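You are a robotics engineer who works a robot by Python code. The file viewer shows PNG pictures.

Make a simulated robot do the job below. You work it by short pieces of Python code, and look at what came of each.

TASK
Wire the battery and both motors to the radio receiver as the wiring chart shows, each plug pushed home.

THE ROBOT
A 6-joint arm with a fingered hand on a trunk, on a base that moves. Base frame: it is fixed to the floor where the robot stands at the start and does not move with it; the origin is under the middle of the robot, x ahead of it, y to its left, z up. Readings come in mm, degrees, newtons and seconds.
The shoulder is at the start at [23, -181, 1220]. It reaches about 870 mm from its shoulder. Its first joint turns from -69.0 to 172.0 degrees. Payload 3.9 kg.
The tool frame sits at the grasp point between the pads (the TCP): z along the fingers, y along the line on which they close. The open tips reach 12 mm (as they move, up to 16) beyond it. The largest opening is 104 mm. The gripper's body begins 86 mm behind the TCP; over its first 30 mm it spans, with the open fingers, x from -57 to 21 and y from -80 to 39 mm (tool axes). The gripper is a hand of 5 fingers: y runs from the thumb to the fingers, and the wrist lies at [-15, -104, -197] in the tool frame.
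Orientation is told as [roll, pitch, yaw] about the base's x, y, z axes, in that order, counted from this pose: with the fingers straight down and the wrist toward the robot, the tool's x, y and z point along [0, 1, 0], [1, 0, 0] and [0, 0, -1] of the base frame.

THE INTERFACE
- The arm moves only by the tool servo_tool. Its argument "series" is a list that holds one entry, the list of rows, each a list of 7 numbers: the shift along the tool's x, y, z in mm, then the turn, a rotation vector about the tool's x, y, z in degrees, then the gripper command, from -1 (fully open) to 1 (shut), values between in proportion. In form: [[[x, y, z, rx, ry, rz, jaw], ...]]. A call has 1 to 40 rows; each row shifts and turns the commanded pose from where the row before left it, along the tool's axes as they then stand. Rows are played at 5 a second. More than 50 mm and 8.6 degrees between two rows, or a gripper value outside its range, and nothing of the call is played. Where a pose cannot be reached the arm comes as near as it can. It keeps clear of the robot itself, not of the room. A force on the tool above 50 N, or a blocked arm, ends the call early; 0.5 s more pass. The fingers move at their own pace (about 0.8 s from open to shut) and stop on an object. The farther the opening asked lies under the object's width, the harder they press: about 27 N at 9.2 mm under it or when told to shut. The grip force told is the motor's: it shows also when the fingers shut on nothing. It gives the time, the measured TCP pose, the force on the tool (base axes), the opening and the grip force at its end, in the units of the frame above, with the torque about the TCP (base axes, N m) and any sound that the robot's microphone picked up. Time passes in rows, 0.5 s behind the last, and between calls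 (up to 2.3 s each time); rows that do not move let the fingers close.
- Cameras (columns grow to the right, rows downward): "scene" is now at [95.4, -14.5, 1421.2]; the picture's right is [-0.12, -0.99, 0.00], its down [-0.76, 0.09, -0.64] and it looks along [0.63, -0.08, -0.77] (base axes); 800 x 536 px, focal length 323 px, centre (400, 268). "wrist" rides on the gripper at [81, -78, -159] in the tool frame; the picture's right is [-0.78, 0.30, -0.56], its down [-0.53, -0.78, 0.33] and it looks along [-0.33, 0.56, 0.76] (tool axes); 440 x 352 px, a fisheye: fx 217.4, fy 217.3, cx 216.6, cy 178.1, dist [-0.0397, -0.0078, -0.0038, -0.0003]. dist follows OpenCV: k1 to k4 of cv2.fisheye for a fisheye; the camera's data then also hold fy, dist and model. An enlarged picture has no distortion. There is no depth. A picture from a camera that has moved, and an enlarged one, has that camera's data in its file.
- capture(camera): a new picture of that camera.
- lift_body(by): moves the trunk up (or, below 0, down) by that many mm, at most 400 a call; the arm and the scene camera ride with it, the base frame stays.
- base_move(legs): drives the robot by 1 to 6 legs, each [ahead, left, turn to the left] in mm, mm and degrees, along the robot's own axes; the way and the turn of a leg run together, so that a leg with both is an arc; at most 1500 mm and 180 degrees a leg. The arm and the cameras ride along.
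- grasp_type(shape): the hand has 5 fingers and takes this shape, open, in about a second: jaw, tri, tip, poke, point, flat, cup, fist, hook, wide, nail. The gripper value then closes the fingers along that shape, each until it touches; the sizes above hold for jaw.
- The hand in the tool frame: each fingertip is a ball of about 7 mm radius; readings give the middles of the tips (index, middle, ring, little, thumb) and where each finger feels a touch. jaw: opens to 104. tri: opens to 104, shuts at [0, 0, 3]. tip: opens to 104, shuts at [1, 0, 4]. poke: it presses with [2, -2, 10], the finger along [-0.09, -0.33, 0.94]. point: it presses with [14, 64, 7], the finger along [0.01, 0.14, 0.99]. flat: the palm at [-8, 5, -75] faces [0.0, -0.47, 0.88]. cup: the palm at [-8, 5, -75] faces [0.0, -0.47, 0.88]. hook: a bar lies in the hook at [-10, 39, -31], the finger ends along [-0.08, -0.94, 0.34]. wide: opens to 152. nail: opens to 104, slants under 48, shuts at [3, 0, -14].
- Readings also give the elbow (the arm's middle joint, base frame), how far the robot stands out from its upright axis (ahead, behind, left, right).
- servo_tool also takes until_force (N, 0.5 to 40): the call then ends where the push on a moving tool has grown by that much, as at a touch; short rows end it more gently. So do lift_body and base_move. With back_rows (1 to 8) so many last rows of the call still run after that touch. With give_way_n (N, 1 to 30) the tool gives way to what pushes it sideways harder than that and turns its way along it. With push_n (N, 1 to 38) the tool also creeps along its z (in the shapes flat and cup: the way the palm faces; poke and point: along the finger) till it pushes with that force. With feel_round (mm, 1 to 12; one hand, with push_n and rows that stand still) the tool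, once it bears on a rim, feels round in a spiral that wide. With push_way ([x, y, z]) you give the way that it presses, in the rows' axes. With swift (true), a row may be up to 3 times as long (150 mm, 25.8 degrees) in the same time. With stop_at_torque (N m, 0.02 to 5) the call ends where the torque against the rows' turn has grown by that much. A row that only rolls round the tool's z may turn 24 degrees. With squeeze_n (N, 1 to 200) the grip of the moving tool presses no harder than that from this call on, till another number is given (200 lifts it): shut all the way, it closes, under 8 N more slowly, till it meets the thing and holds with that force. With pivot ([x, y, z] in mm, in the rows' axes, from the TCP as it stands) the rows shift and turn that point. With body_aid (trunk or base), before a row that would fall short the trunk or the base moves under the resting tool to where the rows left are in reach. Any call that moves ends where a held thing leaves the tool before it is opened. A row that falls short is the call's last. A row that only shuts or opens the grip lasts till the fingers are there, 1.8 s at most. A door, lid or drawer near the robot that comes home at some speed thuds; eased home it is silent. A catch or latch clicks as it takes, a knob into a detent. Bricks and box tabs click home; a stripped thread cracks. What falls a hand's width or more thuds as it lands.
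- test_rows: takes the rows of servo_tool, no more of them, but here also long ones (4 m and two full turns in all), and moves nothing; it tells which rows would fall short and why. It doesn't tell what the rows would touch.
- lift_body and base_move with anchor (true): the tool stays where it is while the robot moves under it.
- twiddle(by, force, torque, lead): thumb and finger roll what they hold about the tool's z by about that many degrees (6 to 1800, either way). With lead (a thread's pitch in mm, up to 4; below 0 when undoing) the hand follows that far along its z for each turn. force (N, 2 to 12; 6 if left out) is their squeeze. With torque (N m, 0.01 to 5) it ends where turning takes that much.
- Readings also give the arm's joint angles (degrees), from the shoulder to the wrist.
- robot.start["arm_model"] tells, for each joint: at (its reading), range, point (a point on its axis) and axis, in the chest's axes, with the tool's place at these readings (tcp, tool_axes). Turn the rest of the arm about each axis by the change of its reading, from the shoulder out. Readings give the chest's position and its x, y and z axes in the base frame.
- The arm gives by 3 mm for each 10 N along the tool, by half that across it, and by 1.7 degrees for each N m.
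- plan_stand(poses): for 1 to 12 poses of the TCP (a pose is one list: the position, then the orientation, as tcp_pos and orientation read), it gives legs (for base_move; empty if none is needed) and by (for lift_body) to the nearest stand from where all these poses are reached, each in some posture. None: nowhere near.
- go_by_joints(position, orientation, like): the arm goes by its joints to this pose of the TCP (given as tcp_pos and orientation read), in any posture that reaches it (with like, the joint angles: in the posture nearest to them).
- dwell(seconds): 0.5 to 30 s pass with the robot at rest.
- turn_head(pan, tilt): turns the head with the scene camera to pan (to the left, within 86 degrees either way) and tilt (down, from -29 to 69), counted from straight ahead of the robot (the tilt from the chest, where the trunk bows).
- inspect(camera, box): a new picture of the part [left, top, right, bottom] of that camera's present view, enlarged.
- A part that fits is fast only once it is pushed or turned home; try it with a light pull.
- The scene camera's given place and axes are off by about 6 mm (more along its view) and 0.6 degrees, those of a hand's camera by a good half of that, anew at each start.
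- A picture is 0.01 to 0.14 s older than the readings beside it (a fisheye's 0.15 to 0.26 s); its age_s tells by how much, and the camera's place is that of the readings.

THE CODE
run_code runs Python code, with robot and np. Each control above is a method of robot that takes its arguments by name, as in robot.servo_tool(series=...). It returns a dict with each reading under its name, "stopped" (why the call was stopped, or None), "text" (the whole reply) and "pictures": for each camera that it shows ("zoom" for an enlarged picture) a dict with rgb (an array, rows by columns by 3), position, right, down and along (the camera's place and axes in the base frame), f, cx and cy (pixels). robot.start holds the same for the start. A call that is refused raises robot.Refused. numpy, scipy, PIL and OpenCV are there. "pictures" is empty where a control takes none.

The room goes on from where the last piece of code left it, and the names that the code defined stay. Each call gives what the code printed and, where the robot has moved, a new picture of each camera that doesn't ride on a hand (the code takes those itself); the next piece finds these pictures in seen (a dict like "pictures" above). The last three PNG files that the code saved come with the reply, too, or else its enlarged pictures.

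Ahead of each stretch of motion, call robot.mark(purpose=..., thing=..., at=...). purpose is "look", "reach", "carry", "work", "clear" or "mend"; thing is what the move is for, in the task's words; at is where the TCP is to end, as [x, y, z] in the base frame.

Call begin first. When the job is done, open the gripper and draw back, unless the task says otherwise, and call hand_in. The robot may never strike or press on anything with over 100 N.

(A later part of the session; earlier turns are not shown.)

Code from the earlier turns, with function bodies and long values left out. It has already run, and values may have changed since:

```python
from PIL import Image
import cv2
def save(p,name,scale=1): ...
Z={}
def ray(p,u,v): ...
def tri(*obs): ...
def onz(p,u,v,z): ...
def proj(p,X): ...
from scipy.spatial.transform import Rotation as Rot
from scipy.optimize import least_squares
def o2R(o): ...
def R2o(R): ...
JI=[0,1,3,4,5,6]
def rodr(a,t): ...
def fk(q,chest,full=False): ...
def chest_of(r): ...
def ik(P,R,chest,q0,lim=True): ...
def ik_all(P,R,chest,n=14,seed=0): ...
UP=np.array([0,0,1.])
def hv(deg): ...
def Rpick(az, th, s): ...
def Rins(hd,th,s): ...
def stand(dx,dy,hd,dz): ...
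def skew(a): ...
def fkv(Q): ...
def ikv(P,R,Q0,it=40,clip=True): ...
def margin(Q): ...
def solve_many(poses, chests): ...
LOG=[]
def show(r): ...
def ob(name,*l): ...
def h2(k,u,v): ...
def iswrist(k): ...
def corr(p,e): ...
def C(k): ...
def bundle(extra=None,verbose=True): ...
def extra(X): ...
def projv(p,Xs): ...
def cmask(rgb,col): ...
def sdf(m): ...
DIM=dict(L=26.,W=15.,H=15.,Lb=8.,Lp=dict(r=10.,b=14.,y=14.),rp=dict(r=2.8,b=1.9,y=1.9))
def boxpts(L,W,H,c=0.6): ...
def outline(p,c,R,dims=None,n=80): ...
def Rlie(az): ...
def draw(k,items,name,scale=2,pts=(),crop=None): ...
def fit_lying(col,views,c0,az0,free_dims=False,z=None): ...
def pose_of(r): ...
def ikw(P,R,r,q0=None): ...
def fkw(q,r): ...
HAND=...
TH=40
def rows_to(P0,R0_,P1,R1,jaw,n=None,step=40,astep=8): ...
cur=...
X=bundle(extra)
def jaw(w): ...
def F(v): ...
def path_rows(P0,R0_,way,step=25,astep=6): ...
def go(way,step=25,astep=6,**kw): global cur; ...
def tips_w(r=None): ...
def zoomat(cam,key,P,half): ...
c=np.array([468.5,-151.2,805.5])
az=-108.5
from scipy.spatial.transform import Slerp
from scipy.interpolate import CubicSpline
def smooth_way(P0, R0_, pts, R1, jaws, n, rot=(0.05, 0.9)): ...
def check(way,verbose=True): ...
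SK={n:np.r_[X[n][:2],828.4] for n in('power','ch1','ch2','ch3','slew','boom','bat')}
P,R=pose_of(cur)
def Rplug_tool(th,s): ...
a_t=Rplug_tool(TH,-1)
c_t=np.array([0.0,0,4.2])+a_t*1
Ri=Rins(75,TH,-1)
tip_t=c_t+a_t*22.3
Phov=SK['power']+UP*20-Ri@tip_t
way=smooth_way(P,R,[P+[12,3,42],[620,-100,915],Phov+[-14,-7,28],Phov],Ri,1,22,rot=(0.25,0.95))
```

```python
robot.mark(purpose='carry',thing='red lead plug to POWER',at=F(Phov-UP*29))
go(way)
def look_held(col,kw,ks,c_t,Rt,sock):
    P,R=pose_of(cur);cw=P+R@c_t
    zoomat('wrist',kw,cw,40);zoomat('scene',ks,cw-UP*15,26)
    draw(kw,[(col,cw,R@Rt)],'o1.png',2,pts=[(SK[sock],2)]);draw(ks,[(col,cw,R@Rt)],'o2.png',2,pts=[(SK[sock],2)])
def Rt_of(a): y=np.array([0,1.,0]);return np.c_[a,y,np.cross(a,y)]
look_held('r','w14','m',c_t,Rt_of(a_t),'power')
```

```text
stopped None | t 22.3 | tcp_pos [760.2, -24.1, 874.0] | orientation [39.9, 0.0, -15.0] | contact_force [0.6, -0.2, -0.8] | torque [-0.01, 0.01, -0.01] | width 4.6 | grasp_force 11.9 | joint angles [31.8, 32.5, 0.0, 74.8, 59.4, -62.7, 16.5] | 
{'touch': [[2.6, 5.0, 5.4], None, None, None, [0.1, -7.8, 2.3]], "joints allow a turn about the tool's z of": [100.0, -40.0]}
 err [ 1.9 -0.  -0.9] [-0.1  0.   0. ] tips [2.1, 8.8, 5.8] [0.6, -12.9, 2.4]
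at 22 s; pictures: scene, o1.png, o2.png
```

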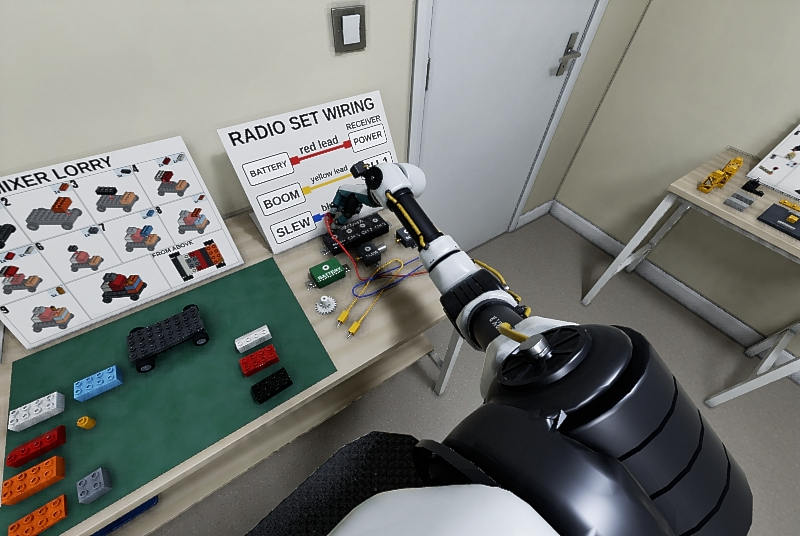

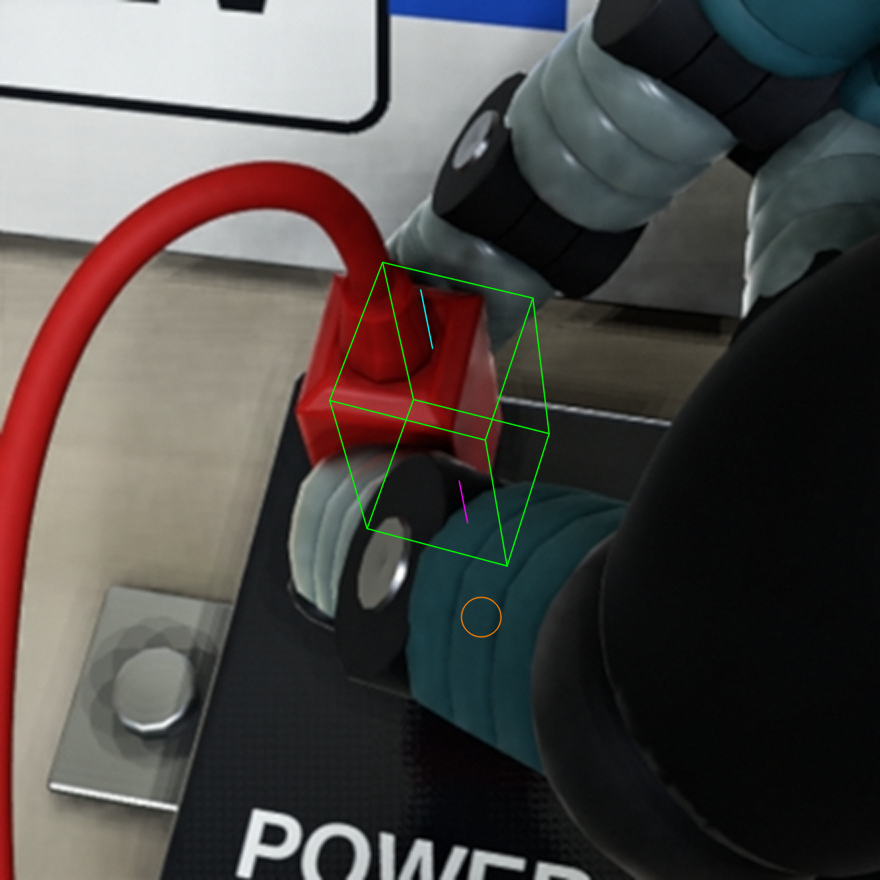

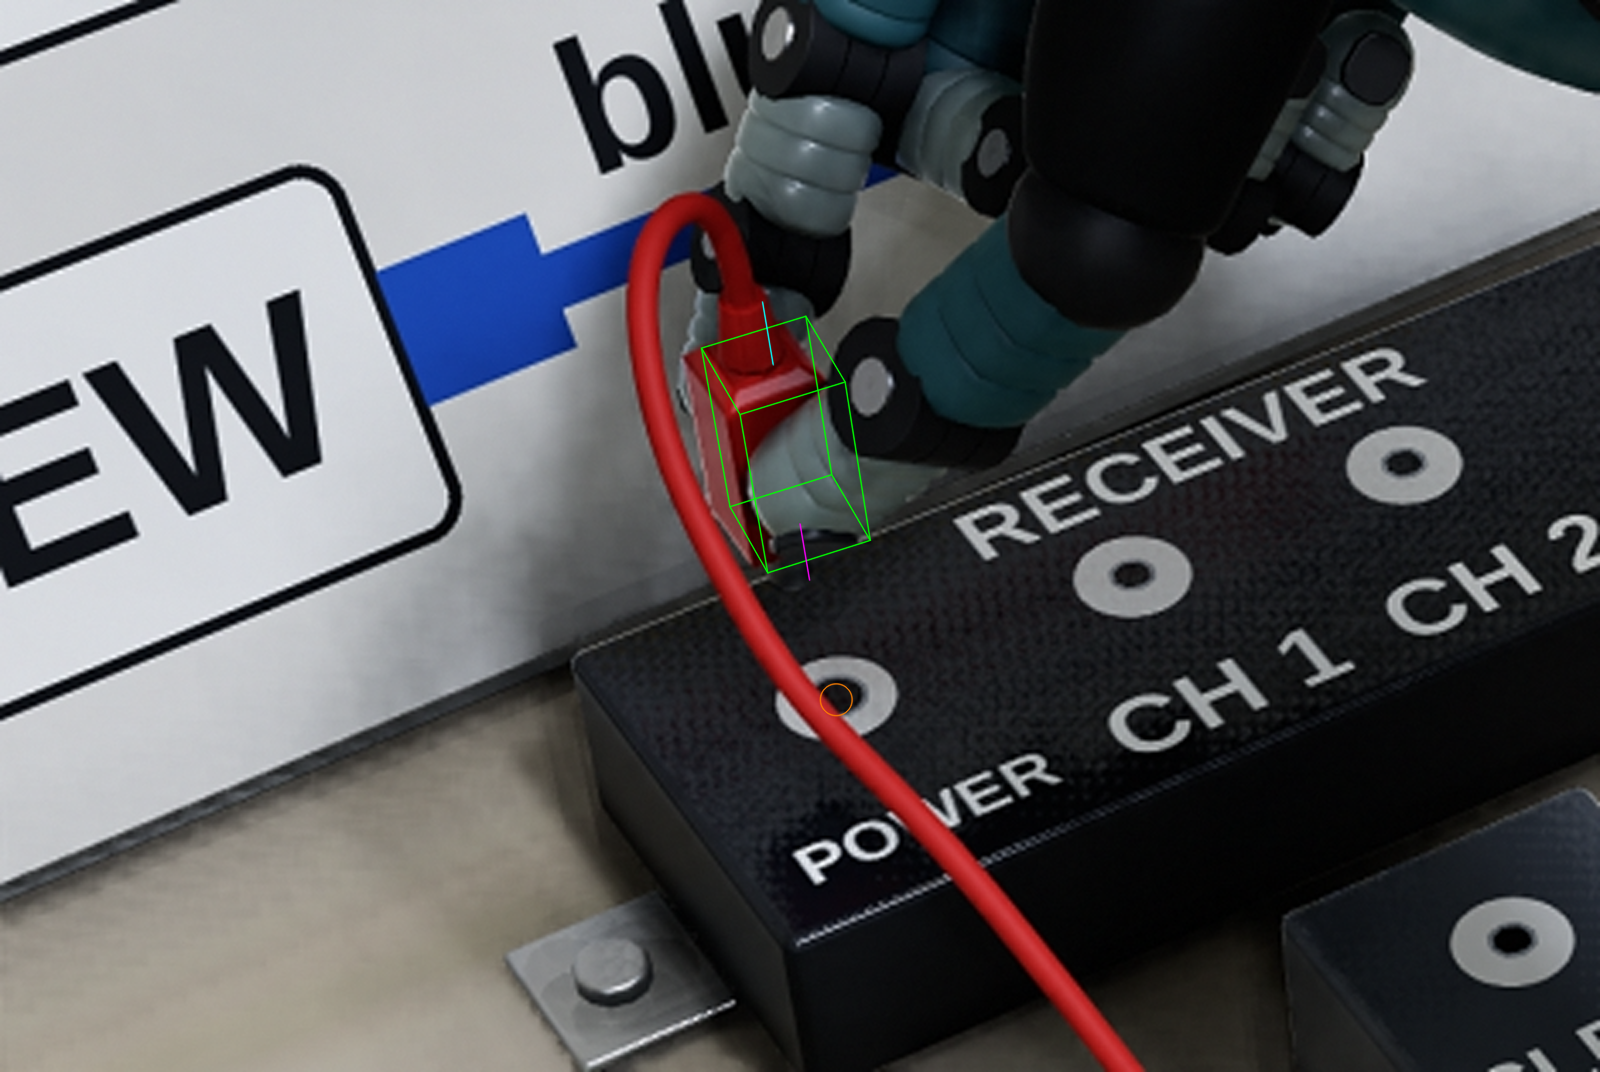

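```python
def crop(k,cen,half,name,scale=6,gamma=.7,over=None):
    u,v=np.round(projv(C(k),cen)[0]).astype(int) if len(cen)==3 else cen
    im=np.ascontiguousarray(Z[k]['rgb']).astype(np.uint8)
    l,t=max(0,u-half),max(0,v-half);im=im[t:t+2*half,l:l+2*half]
    im=(255*(im/255.)**gamma).astype(np.uint8)
    im=cv2.resize(im,None,fx=scale,fy=scale,interpolation=cv2.INTER_CUBIC)
    CR[k]=(l,t,scale)
    if over:
        T=lambda uv:tuple(int(round(((x-o+.5)*scale-.5)*8)) for x,o in zip(uv,(l,t)))
        for seg,colr in over:
            uv=projv(C(k),seg)
            for a,b in zip(uv[:-1],uv[1:]): cv2.line(im,T(a),T(b),colr,1,cv2.LINE_AA,3)
    Image.fromarray(im).save(name)
CR={}
def px(k,u,v): l,t,s=CR[k];return (k,(u+.5)/s-.5+l,(v+.5)/s-.5+t)
P,R=pose_of(cur);cw=P+R@c_t
crop('w14',(200,180),90,'o1.png',5);crop('m',(385,225),90,'o2.png',5)
```

```text
at 22 s; pictures: o1.png, o2.png
```

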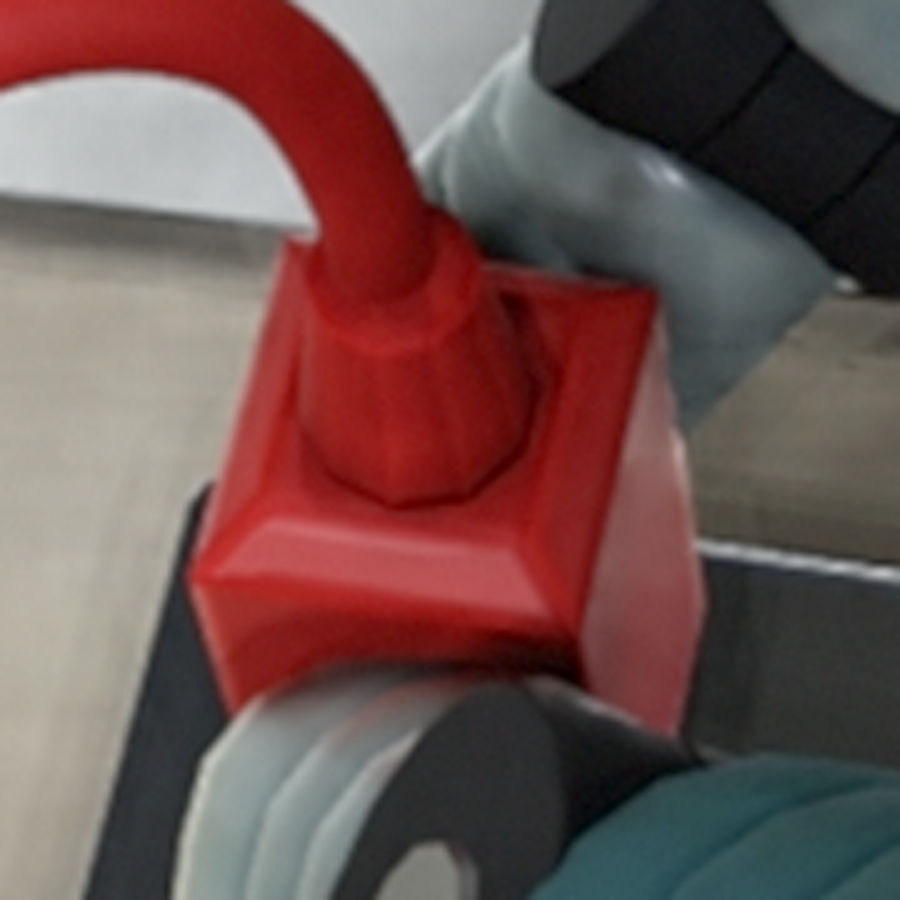

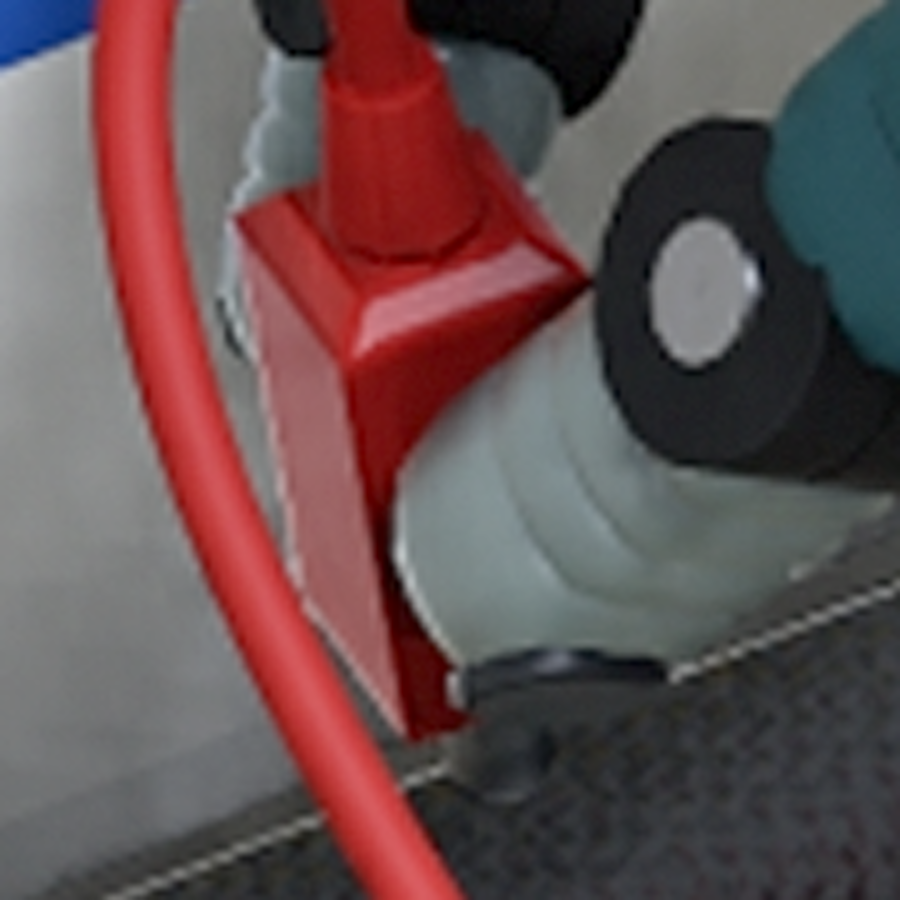

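```python
KD=dict(f=12.8,r=-11.0,h=6.6,b=-22.7)
def kp(name,col,d=None):
    d=d or KD
    if name=='boot': return np.array([d['b'],0,0])
    if name=='tip': return np.array([12.8+DIM['Lp'][col],0,0])
    if name=='ball': return np.array([12.8+DIM['Lp'][col]-DIM['rp'][col],0,0])
    if name=='root': return np.array([12.8,0,0])
    sg={'+':1,'-':-1}
    return np.array([d[name[0]],sg[name[1]]*d['h'],sg[name[2]]*d['h']])
def wire(col,c,R):
    o=[]
    for e in'fr': o.append((np.array([c+R@kp(e+s,col) for s in('++','+-','--','-+','++')]),(0,255,0)))
    for s in('++','+-','--','-+'): o.append((np.array([c+R@kp(e+s,col) for e in'fr']),(0,255,0)))
    o.append((np.array([c+R@kp('root',col),c+R@kp('tip',col)]),(255,0,255)));o.append((np.array([c+R@kp('boot',col),c-R[:,0]*13]),(0,255,255)))
    return o
def fit_kp(col,obs,c0,Rp0,free=False,shift=True):
    cams={o[1][0]:C(o[1][0]) for o in obs}
    def res(x):
        d=dict(KD)
        if free: d.update(r=x[9],h=x[10],b=x[11])
        Rp=Rot.from_rotvec(np.radians(x[3:6])).as_matrix()@Rp0;out=[]
        for n,(k,u,v) in obs:
            Xw=x[:3]+Rp@kp(n,col,d)+(x[6:9] if iswrist(k) else 0)
            mm=np.linalg.norm(Xw-cams[k]['position'])/cams[k]['f']
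            out+=list((projv(cams[k],Xw)[0]-[u,v])*mm/(.15 if iswrist(k) else .25))
        out+=list(x[6:9]/(0.8 if shift else .01))+list(x[3:6]/20)
        return np.array(out)
    x0=np.r_[c0,0,0,0,0,0,0];x0=np.r_[x0,KD['r'],KD['h'],KD['b']] if free else x0
    s=least_squares(res,x0,loss='soft_l1');x=s.x
    Rp=Rot.from_rotvec(np.radians(x[3:6])).as_matrix()@Rp0
    with np.printoptions(precision=2): print('fit',x,'rms',np.sqrt(np.mean(s.fun**2)).round(2),'worst',np.abs(s.fun).max().round(1),'sd',np.sqrt(np.diag(np.linalg.inv(s.jac.T@s.jac)))[:6])
    return x[:3],Rp
obs=[(n,px('w14',u,v)) for n,u,v in[('r+-',287,238),('r++',658,290),('r-+',580,635),('r--',190,575),('f++',706,600),('boot',390,275)]]
obs+=[(n,px('m',u,v)) for n,u,v in[('r+-',236,216),('r--',350,368),('r-+',592,282),('r++',482,130),('f--',410,742),('f+-',303,605),('boot',383,72),('ball',500,752)]]
cf,Rf=fit_kp('r',obs,cw,R@Rt_of(a_t),free=True)
cf,Rf=fit_kp('r',obs,cw,R@Rt_of(a_t))
def report(col,cf,Rf,sock):
    P,R=pose_of(cur);tip=cf+Rf@kp('tip',col)
    with np.printoptions(precision=2): print('tip',tip,'to socket',SK[sock]-tip,'axis',Rf[:,0],'tilt',np.degrees(np.arccos(-Rf[2,0])).round(1),'in tool',R.T@(cf-P),R.T@Rf[:,0])
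report('r',cf,Rf,'power')
crop('w14',(200,180),90,'o1.png',5,over=wire('r',cf,Rf));crop('m',(385,225),90,'o2.png',5,over=wire('r',cf,Rf))
for n,uv in dict(ch1=(1133,576),ch2=(1404,464),slew=(1512,941),power=(836,697)).items(): print(n,onz(C('m'),*h2('m',*uv)[1:],828.4)-SK[n])
```

```text
fit [759.95 -18.45 872.37   0.14  -0.85   5.55  -0.     0.14  -0.2  -11.92   6.27 -22.79] rms 1.14 worst 4.4 sd [0.95 0.54 1.16 0.32 0.87 0.51]
fit [763.   -20.32 869.69   0.27   0.48   5.61  -0.38   2.81  -2.28] rms 1.66 worst 5.2 sd [1.21 0.69 1.2  0.31 0.43 0.46]
tip [762.8  -20.26 847.39] to socket [ -3.76  -1.2  -18.99] axis [-0.01  0.   -1.  ] tilt 0.5 in tool [0.59 1.72 6.11] [-0.64 -0.01  0.77]
ch1 [ 0.2 -0.2  0. ]
ch2 [ 0.  -0.3  0. ]
slew [ 0.2 -0.3  0. ]
power [ 0.4 -0.2  0. ]
at 22 s; pictures: o1.png, o2.png
```

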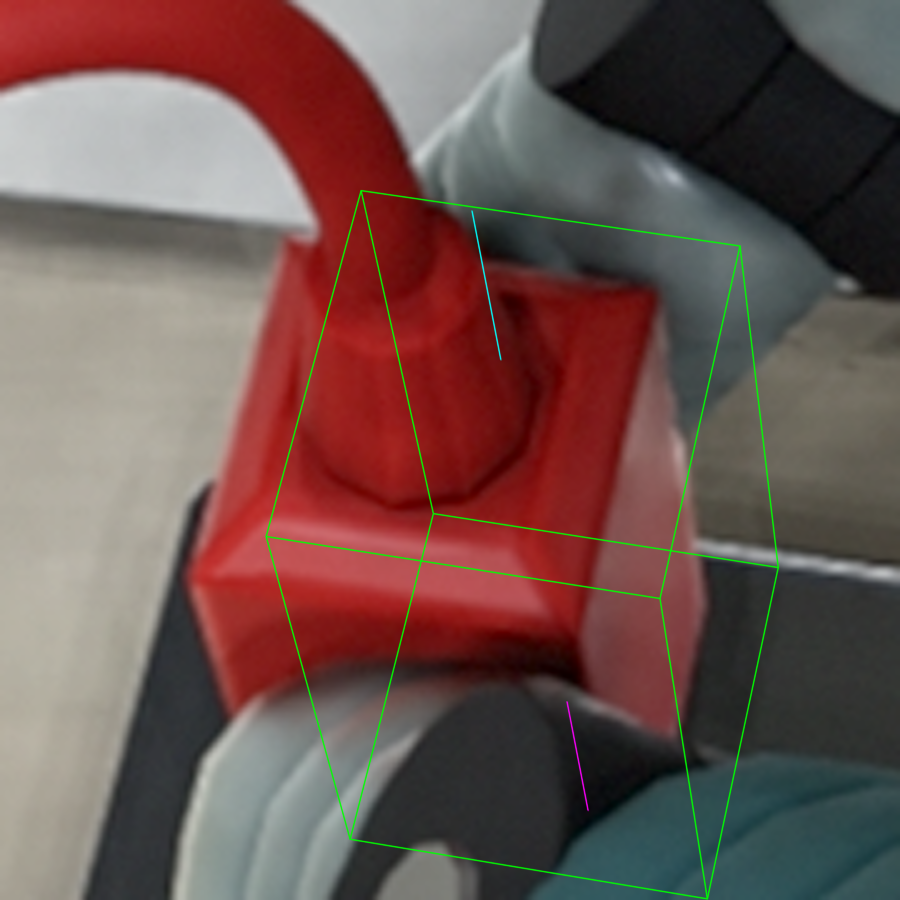

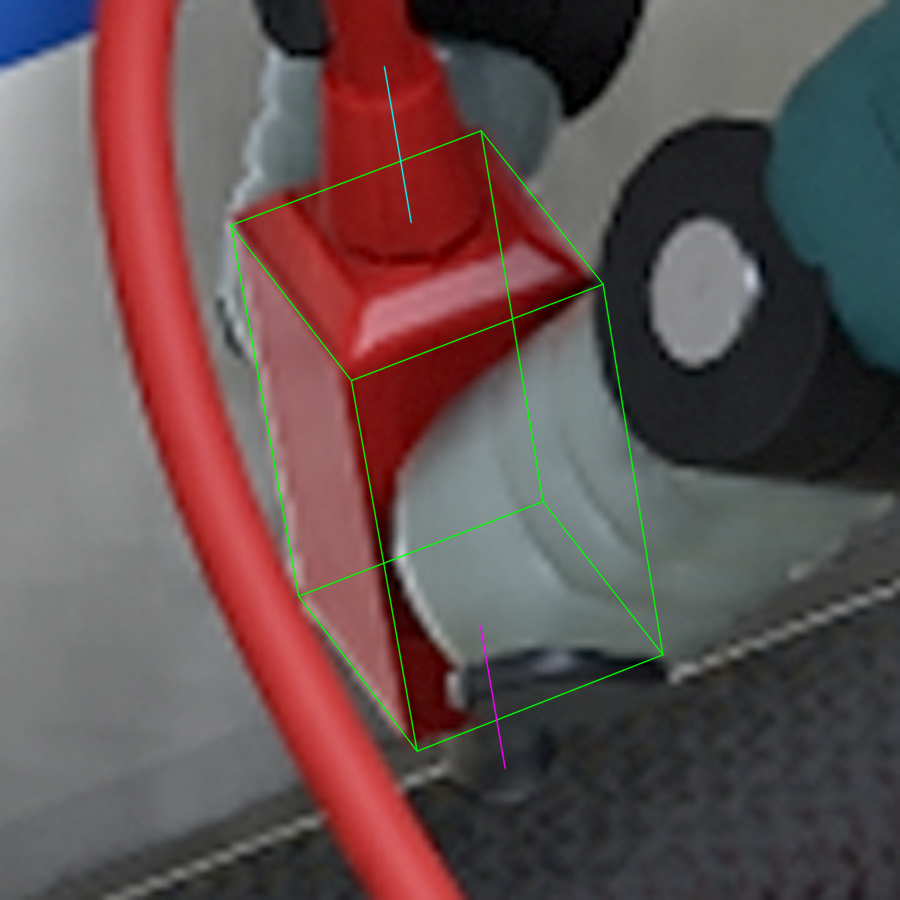

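```python
KD.update(r=-11.9,h=6.27,b=-22.8);DIM.update(L=25.6,W=12.7,H=12.7)
cf,Rf=fit_kp('r',obs,cw,R@Rt_of(a_t));report('r',cf,Rf,'power')
SK['power']=SK['power']+[.2,-.2,0]
def aligned(col,cf,Rf,sock,above,fix=True):
    P,R=pose_of(cur);tip=cf+Rf@kp('tip',col)
    ax=np.cross(Rf[:,0],-UP);D=Rot.from_rotvec(ax/np.linalg.norm(ax)*np.arcsin(np.linalg.norm(ax))).as_matrix() if fix else np.eye(3)
    return SK[sock]+UP*above+D@(P-tip),D@R
P,R=pose_of(cur);c_t=R.T@(cf-P);Rt=R.T@Rf
P1,R1=aligned('r',cf,Rf,'power',3,fix=False)
go([(P1,R1,1,3)])
P,R=pose_of(cur);cw=P+R@c_t
zoomat('wrist','w15',cw,40);zoomat('scene','n',cw-UP*10,26)
crop('w15',(200,180),90,'o1.png',5,over=wire('r',cw,R@Rt));crop('n',cw-UP*8,90,'o2.png',5,over=wire('r',cw,R@Rt))
```

```text
fit [759.98 -18.47 872.35   0.14  -0.84   5.55  -0.01   0.16  -0.21] rms 1.14 worst 4.4 sd [0.85 0.48 0.83 0.3  0.55 0.51]
tip [760.3  -18.44 850.06] to socket [ -1.26  -3.03 -21.66] axis [ 0.01  0.   -1.  ] tilt 0.8 in tool [ 3.07 -1.67  4.71] [-0.64  0.01  0.77]
stopped None | t 24.0 | tcp_pos [756.7, -28.9, 856.5] | orientation [39.9, 0.0, -15.0] | contact_force [-0.5, 0.4, 0.0] | torque [0.02, -0.04, -0.04] | width 4.9 | grasp_force 12.8 | joint angles [31.1, 32.3, 0.0, 72.6, 60.5, -60.9, 14.0] | 
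{'touch': [[2.4, 5.2, 3.6], None, None, None, [2.1, -8.3, 2.6]], "joints allow a turn about the tool's z of": [90.0, -40.0]}
 err [-2.4 -1.6  1.2] [0. 0. 0.] tips [2.1, 8.8, 5.8] [2.1, -13.0, 3.0]
at 24 s; pictures: scene, o1.png, o2.png
```

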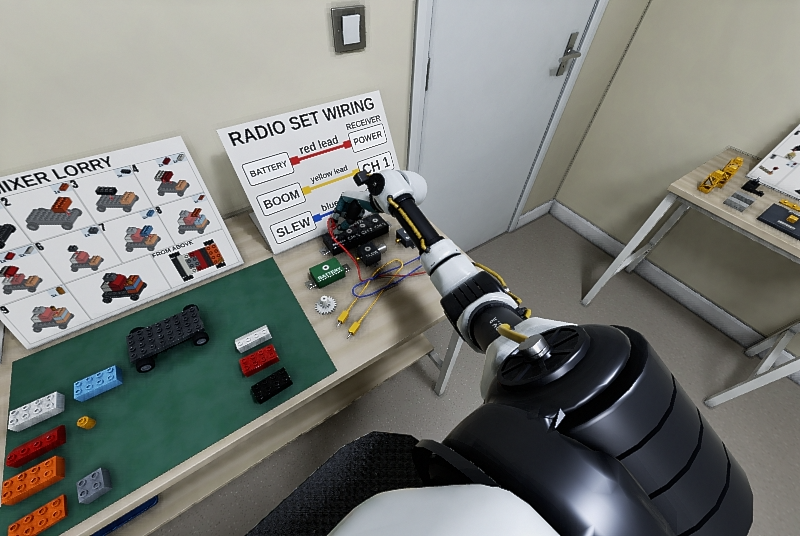

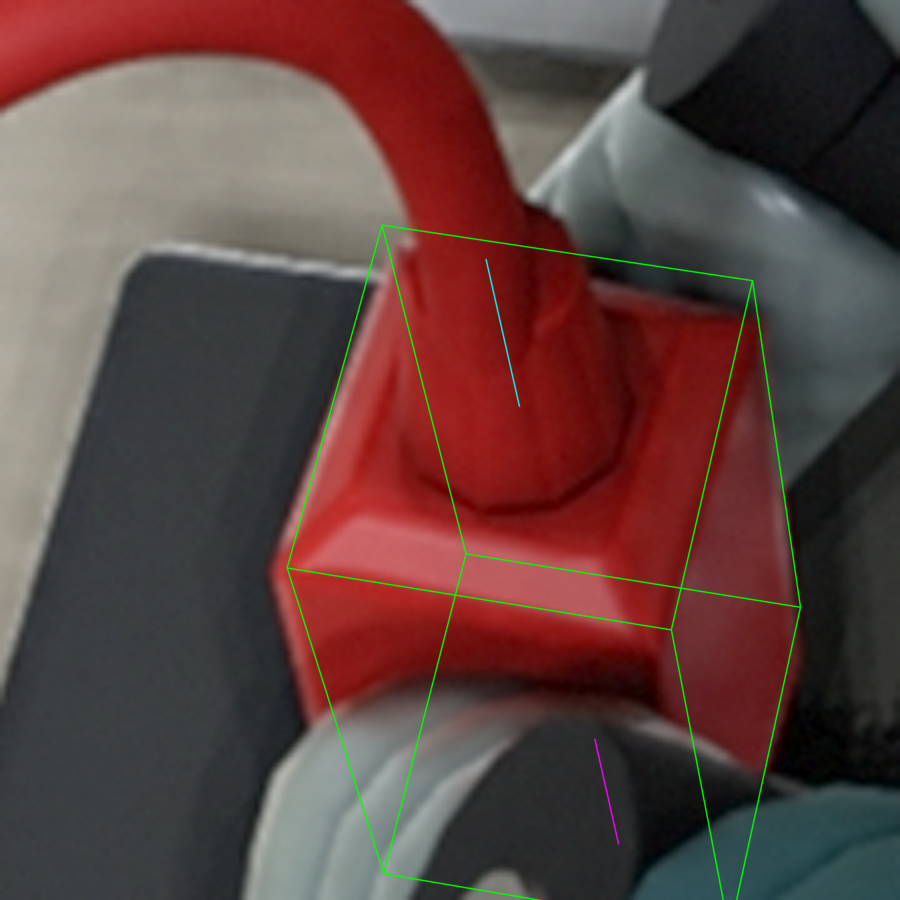

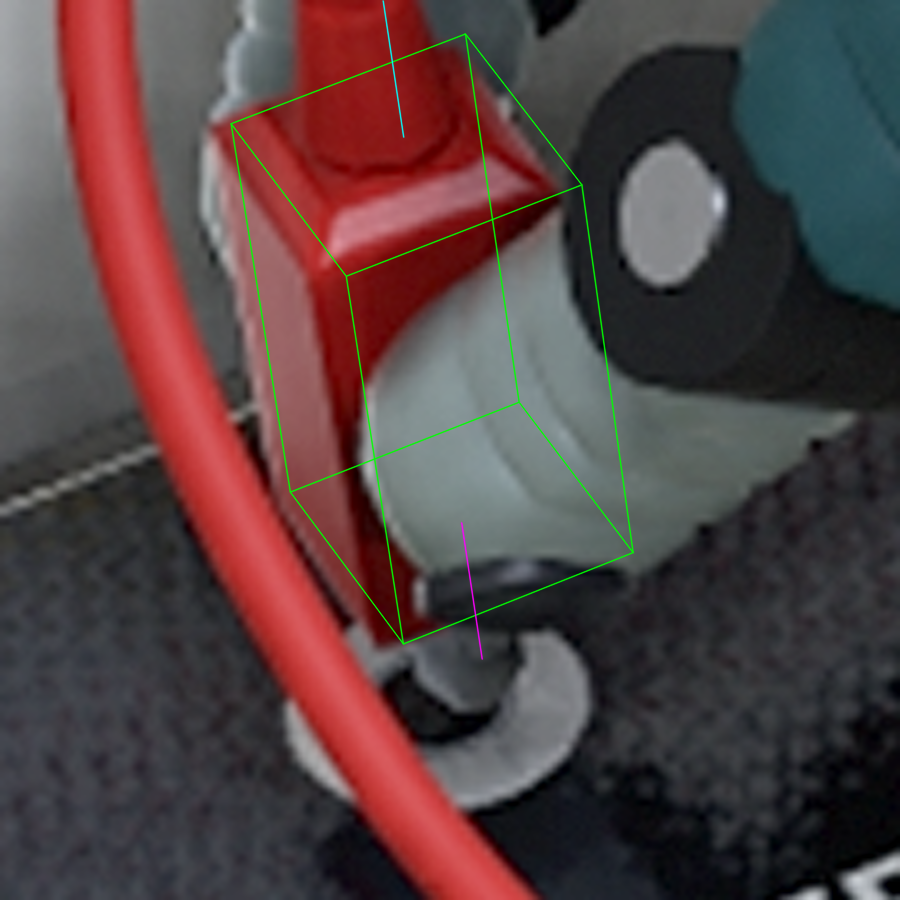

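```python
print(Z['w15']['position']-Z['w14']['position'])
obs=[(n,px('w15',u,v)) for n,u,v in[('r++',757,318),('r-+',660,650),('r--',271,572),('f++',800,655)]]
obs+=[(n,px('n',u,v)) for n,u,v in[('r+-',211,129),('r--',322,277),('r-+',563,197),('f--',382,645),('ball',470,660)]]
cf,Rf=fit_kp('r',obs,cw,R@Rt);report('r',cf,Rf,'power')
print(onz(C('n'),*px('n',438,708)[1:],828.4)-SK['power'])
```

```text
[ -4.   -4.3 -18.7]
fit [756.29 -22.35 854.65   0.48   1.95  -2.93  -0.63  -0.74  -0.24] rms 1.15 worst 4.0 sd [1.3  0.75 1.35 0.37 0.39 0.65]
tip [755.85 -22.12 832.35] to socket [ 3.38  0.46 -3.95] axis [-0.02  0.01 -1.  ] tilt 1.3 in tool [ 3.59 -2.09  5.41] [-0.64 -0.02  0.77]
[-0. -0.  0.]
at 24 s; pictures: none, as the robot has not moved
```

```python
def pxm(u,v): return ((u+.5)/5-.5+295,(v+.5)/5-.5+135)
for n,a,b in[('r+-',(236,216),(211,129)),('r--',(350,368),(322,277)),('r-+',(592,282),(563,197))]:
    A=onz(C('m'),*pxm(*a),884.3);B=onz(C('n'),*px('n',*b)[1:],884.3-18.4);print(n,B-A)
print(Z['m']['position'],Z['n']['position'],Z['j']['position'])
for r_ in LOG[-2:]:
    print(r_['tcp_pos'],fkw(np.array(r_['joint angles'])[JI],r_)[0],r_['chest position'],r_['joint angles'])
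for k,r_ in zip(['w11','w12','w13','w14','w15'],LOG):
    P_,R_=pose_of(r_);p=Z[k];print(k,R_.T@(p['position']-P_),P_-fkw(np.array(r_['joint angles'])[JI],r_)[0])
```

```text
r+- [ -2.4  -4.3 -18.4]
r-- [ -2.2  -4.3 -18.4]
r-+ [ -2.7  -4.3 -18.4]
[ 224.5  288.4 1421.3] [ 224.4  288.3 1421.3] [ 222.4  288.8 1421.4]
[760.2, -24.1, 874.0] [760.1 -22.  876.8] [134.2, 345.0, 1220.6] [31.8, 32.5, 0.0, 74.8, 59.4, -62.7, 16.5]
[756.7, -28.9, 856.5] [757.  -25.6 858.8] [134.1, 344.9, 1220.6] [31.1, 32.3, 0.0, 72.6, 60.5, -60.9, 14.0]
w11 [  81.6  -78.5 -159.5] [-0.3 -1.7 -2.2]
w12 [  80.9  -77.7 -159.2] [-0.1 -2.5 -2.7]
w13 [  82.1  -79.5 -159.5] [ 1.9 -3.3 -2.7]
w14 [  81.8  -77.8 -158.4] [ 0.1 -2.1 -2.8]
w15 [  81.3  -78.4 -157.3] [-0.3 -3.3 -2.3]
at 24 s; pictures: none, as the robot has not moved
```

```python
P,R=pose_of(cur)
d=np.array([2.4,0.8,0])
robot.mark(purpose='work',thing='red lead plug into POWER',at=F(P+d-UP*13))
go([(P+d-UP*.5,R,1,1),(P+d-UP*14,R,1,8)],until_force=6)
P,R=pose_of(cur);cw=P+R@c_t
zoomat('wrist','w16',cw,40);zoomat('scene','n2',cw-UP*10,26)
crop('w16',(200,180),90,'o1.png',5,over=wire('r',cw,R@Rt));crop('n2',cw-UP*8,90,'o2.png',5)
print(cur['text'])
```

```text
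stopped stopped in row 9: the force on the tool changed by as much as was asked; the commanded pose now lies on the row's line, as far along as the tool got | t 26.3 | tcp_pos [760.2, -27.3, 849.9] | orientation [39.9, 0.0, -15.1] | contact_force [0.5, 0.0, 2.1] | torque [0.02, -0.02, 0.0] | width 3.5 | grasp_force 26.7 | joint angles [31.7, 31.6, 0.0, 70.9, 60.4, -60.4, 12.7] | 
{'touch': [[0.8, 5.9, 3.6], None, None, None, [2.0, -6.8, 2.9]], "joints allow a turn about the tool's z of": [90.0, -30.0], 'stopped in row 9': "the force on the tool changed by as much as was asked; the commanded pose now lies on the row's line, as far along as the tool got"}
 err [1.1 0.8 7.4] [-0.   0.  -0.1] tips [0.2, 9.4, 4.9] [3.1, -10.3, 3.1]
t: 26.3
tcp_pos: [760.2, -27.3, 849.9]
orientation: [39.9, 0.0, -15.1]
contact_force: [0.5, 0.0, 2.1]
torque: [0.02, -0.02, 0.0]
width: 3.5
grasp_force: 26.7
shape: tip
fingertips: [[0.2, 9.4, 4.9], [-8.8, -2.0, -57.8], [-25.5, -4.3, -65.9], [-36.8, -5.2, -71.3], [3.1, -10.3, 3.1]]
touch: [[0.8, 5.9, 3.6], -, -, -, [2.0, -6.8, 2.9]]
joint angles: [31.7, 31.6, 0.0, 70.9, 60.4, -60.4, 12.7]
elbow: [330.3, -8.1, 989.1]
joints allow a turn about the tool's z of: [90.0, -30.0]
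trunk travel left (down, up): [-325.0, 132.0]
robot x, y, heading: [153.1, 347.9, -0.8]
stands out: [645.0, 287.0, 284.0, 532.0]
chest position: [134.0, 345.0, 1220.6]
chest axes: [[0.9987, -0.0113, -0.0488], [0.0115, 0.9999, 0.0034], [0.0487, -0.004, 0.9988]]
head pan, tilt: [-42.0, 48.0]
stopped in row 9: the force on the tool changed by as much as was asked; the commanded pose now lies on the row's line, as far along as the tool got
at 26 s; pictures: scene, o1.png, o2.png
```

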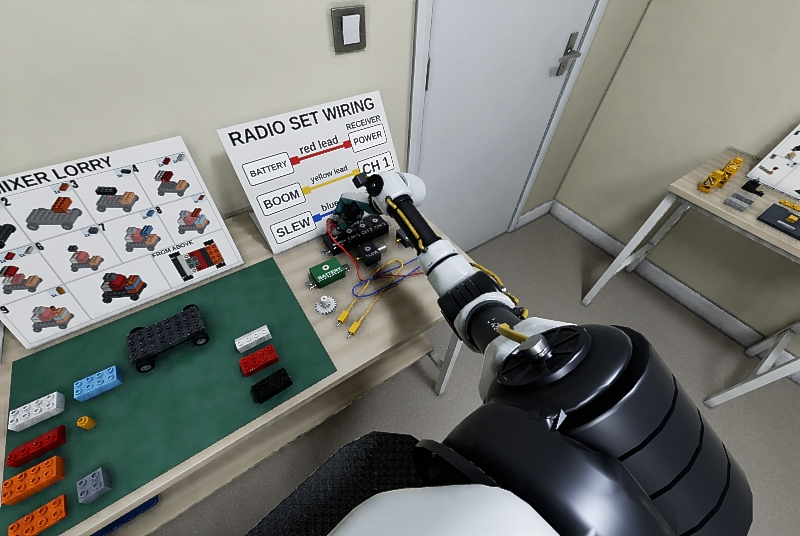

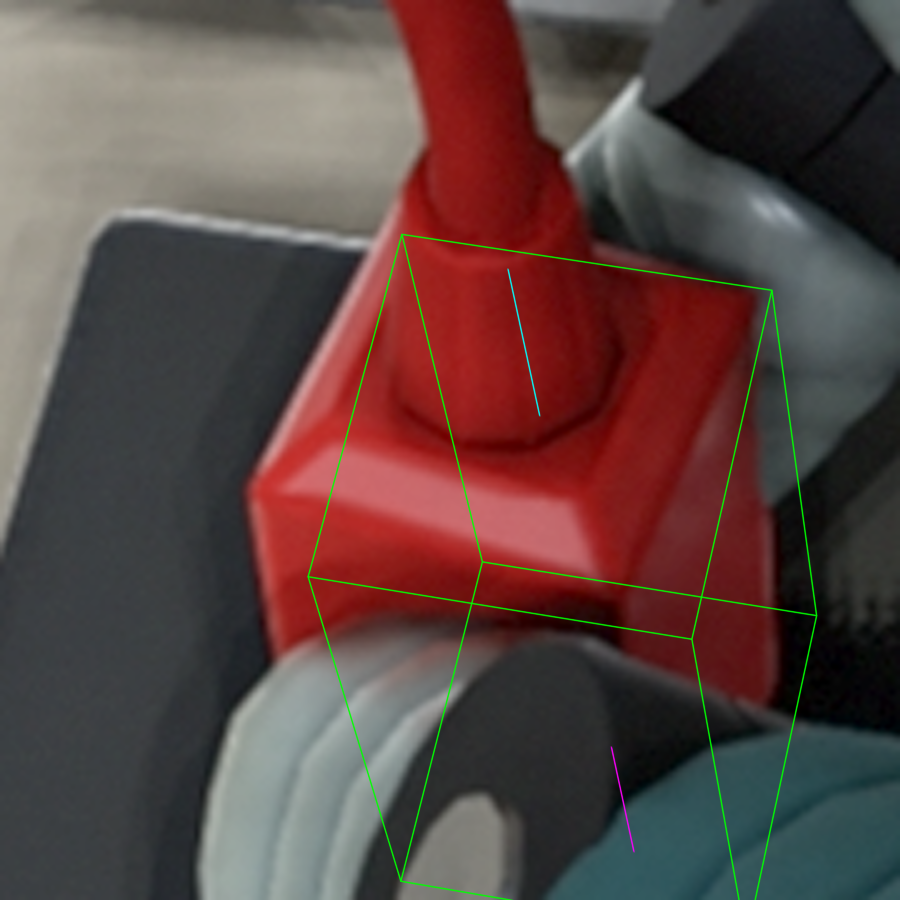

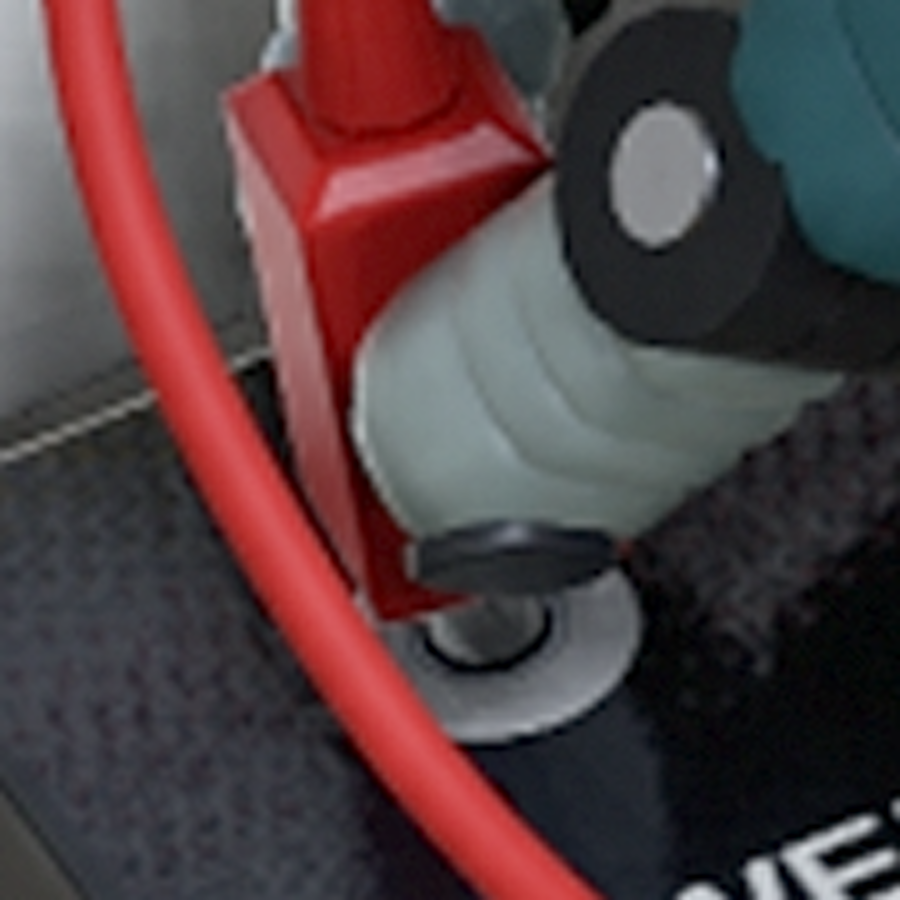

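```python
obs=[(n,px('w16',u,v)) for n,u,v in[('r++',756,291),('r-+',622,575),('r--',249,489),('f++',772,520),('f-+',722,790)][:4]]
obs+=[(n,px('n2',u,v)) for n,u,v in[('r+-',224,100),('r--',312,231),('r-+',553,161),('r++',477,27),('f--',378,619),('f-+',632,548)]]
cf,Rf=fit_kp('r',obs,cw,R@Rt);report('r',cf,Rf,'power')
crop('w16',(200,180),90,'o1.png',5,over=wire('r',cf,Rf));crop('n2',cw-UP*8,90,'o2.png',5,over=wire('r',cf,Rf))
```

```text
fit [760.12 -21.39 849.86   1.2    2.27  -5.27   0.85   1.29   0.21] rms 4.57 worst 20.1 sd [1.58 0.88 1.69 0.51 1.31 0.9 ]
tip [759.58 -20.88 827.57] to socket [-0.34 -0.79  0.83] axis [-0.02  0.02 -1.  ] tilt 1.9 in tool [ 4.34 -1.62  3.68] [-0.63 -0.03  0.78]
at 26 s; pictures: o1.png, o2.png
```

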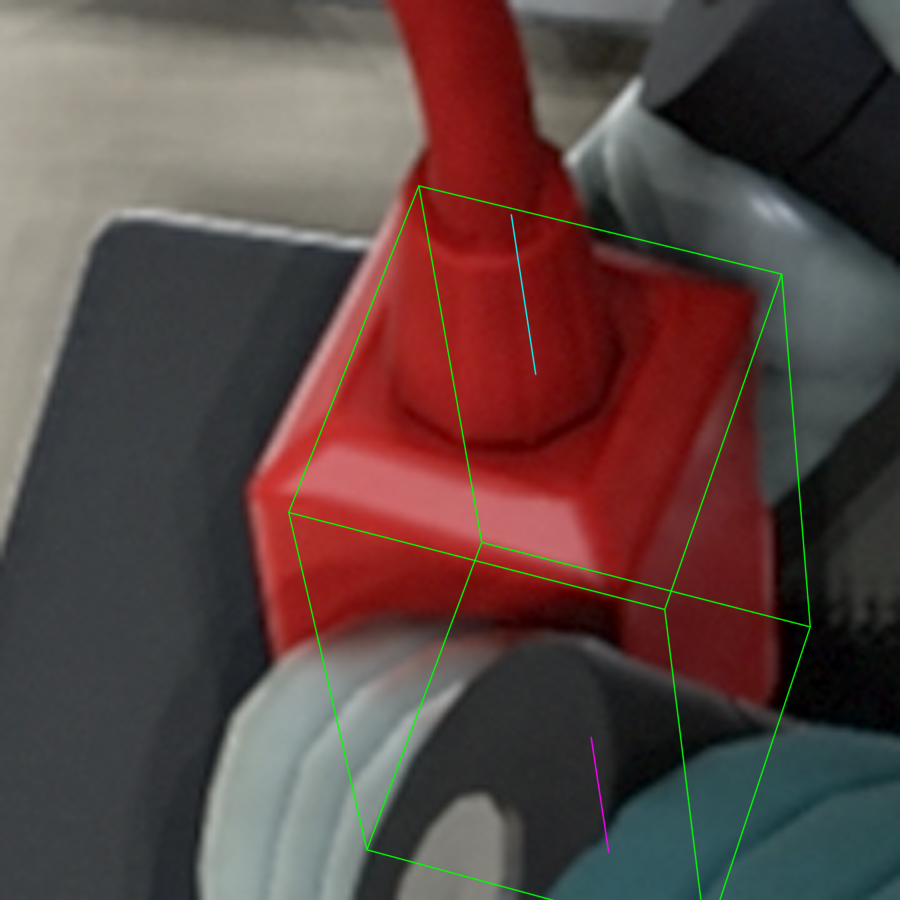

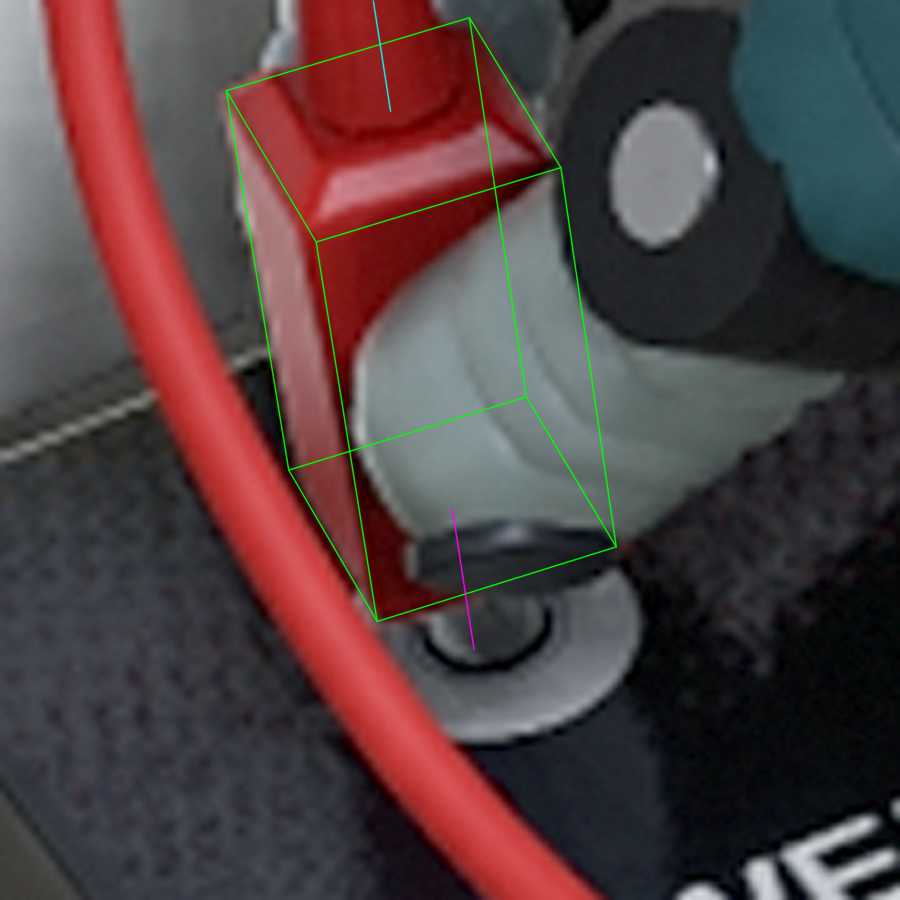

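```python
obs=[o for o in obs if o[0]!='f++']
cf,Rf=fit_kp('r',obs,cw,R@Rt);report('r',cf,Rf,'power')
```

```text
fit [759.16 -21.2  850.28   1.05   6.4   -7.47   0.21   0.81   0.06] rms 1.41 worst 4.4 sd [1.14 0.68 1.17 1.   1.47 0.81]
tip [757.03 -20.64 828.08] to socket [ 2.21 -1.02  0.32] axis [-0.1   0.03 -1.  ] tilt 5.7 in tool [ 4.55 -2.59  3.32] [-0.64 -0.1   0.76]
at 26 s; pictures: none, as the robot has not moved
```

```python
P,R=pose_of(cur)
d=np.array([-1.8,0.6,0])
robot.mark(purpose='work',thing='red lead plug into POWER',at=F(P+d-UP*8))
go([(P+d-UP*1,R,1,1),(P+d-UP*13,R,1,10)],until_force=14)
P,R=pose_of(cur);cw=P+R@c_t
zoomat('wrist','w17',cw,40);zoomat('scene','n3',cw-UP*10,26)
crop('w17',(200,180),90,'o1.png',5);crop('n3',cw-UP*4,90,'o2.png',5,over=wire('r',SK['power']+UP*12.8,R@Rt))
print(cur['text'])
```

```text
stopped None | t 29.0 | tcp_pos [757.7, -26.9, 842.8] | orientation [40.2, -0.4, -15.1] | contact_force [0.9, -0.2, 10.6] | torque [0.04, -0.05, -0.02] | width 3.3 | grasp_force 27.3 | joint angles [31.3, 31.5, 0.0, 70.1, 61.0, -59.2, 11.5] | 
{'touch': [[0.2, 6.7, 3.2], None, None, None, [1.5, -7.3, 3.0]], "joints allow a turn about the tool's z of": [90.0, -30.0], 'heard': 'snap'}
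 err [-0.7 -0.2  5.9] [ 0.2 -0.5  0. ] tips [0.2, 9.4, 4.9] [1.9, -11.0, 2.1]
t: 29.0
tcp_pos: [757.7, -26.9, 842.8]
orientation: [40.2, -0.4, -15.1]
contact_force: [0.9, -0.2, 10.6]
torque: [0.04, -0.05, -0.02]
width: 3.3
grasp_force: 27.3
shape: tip
fingertips: [[0.2, 9.4, 4.9], [-8.8, -2.0, -57.8], [-25.5, -4.3, -65.9], [-36.8, -5.2, -71.3], [1.9, -11.0, 2.1]]
touch: [[0.2, 6.7, 3.2], -, -, -, [1.5, -7.3, 3.0]]
joint angles: [31.3, 31.5, 0.0, 70.1, 61.0, -59.2, 11.5]
elbow: [331.1, -7.9, 985.3]
joints allow a turn about the tool's z of: [90.0, -30.0]
trunk travel left (down, up): [-325.0, 132.0]
robot x, y, heading: [153.1, 347.9, -0.8]
stands out: [643.0, 287.0, 284.0, 531.0]
chest position: [131.6, 346.2, 1220.9]
chest axes: [[0.9988, -0.0114, -0.0476], [0.0115, 0.9999, 0.0026], [0.0475, -0.0031, 0.9989]]
head pan, tilt: [-42.0, 48.0]
heard: snap
at 29 s; pictures: scene, o1.png, o2.png
```

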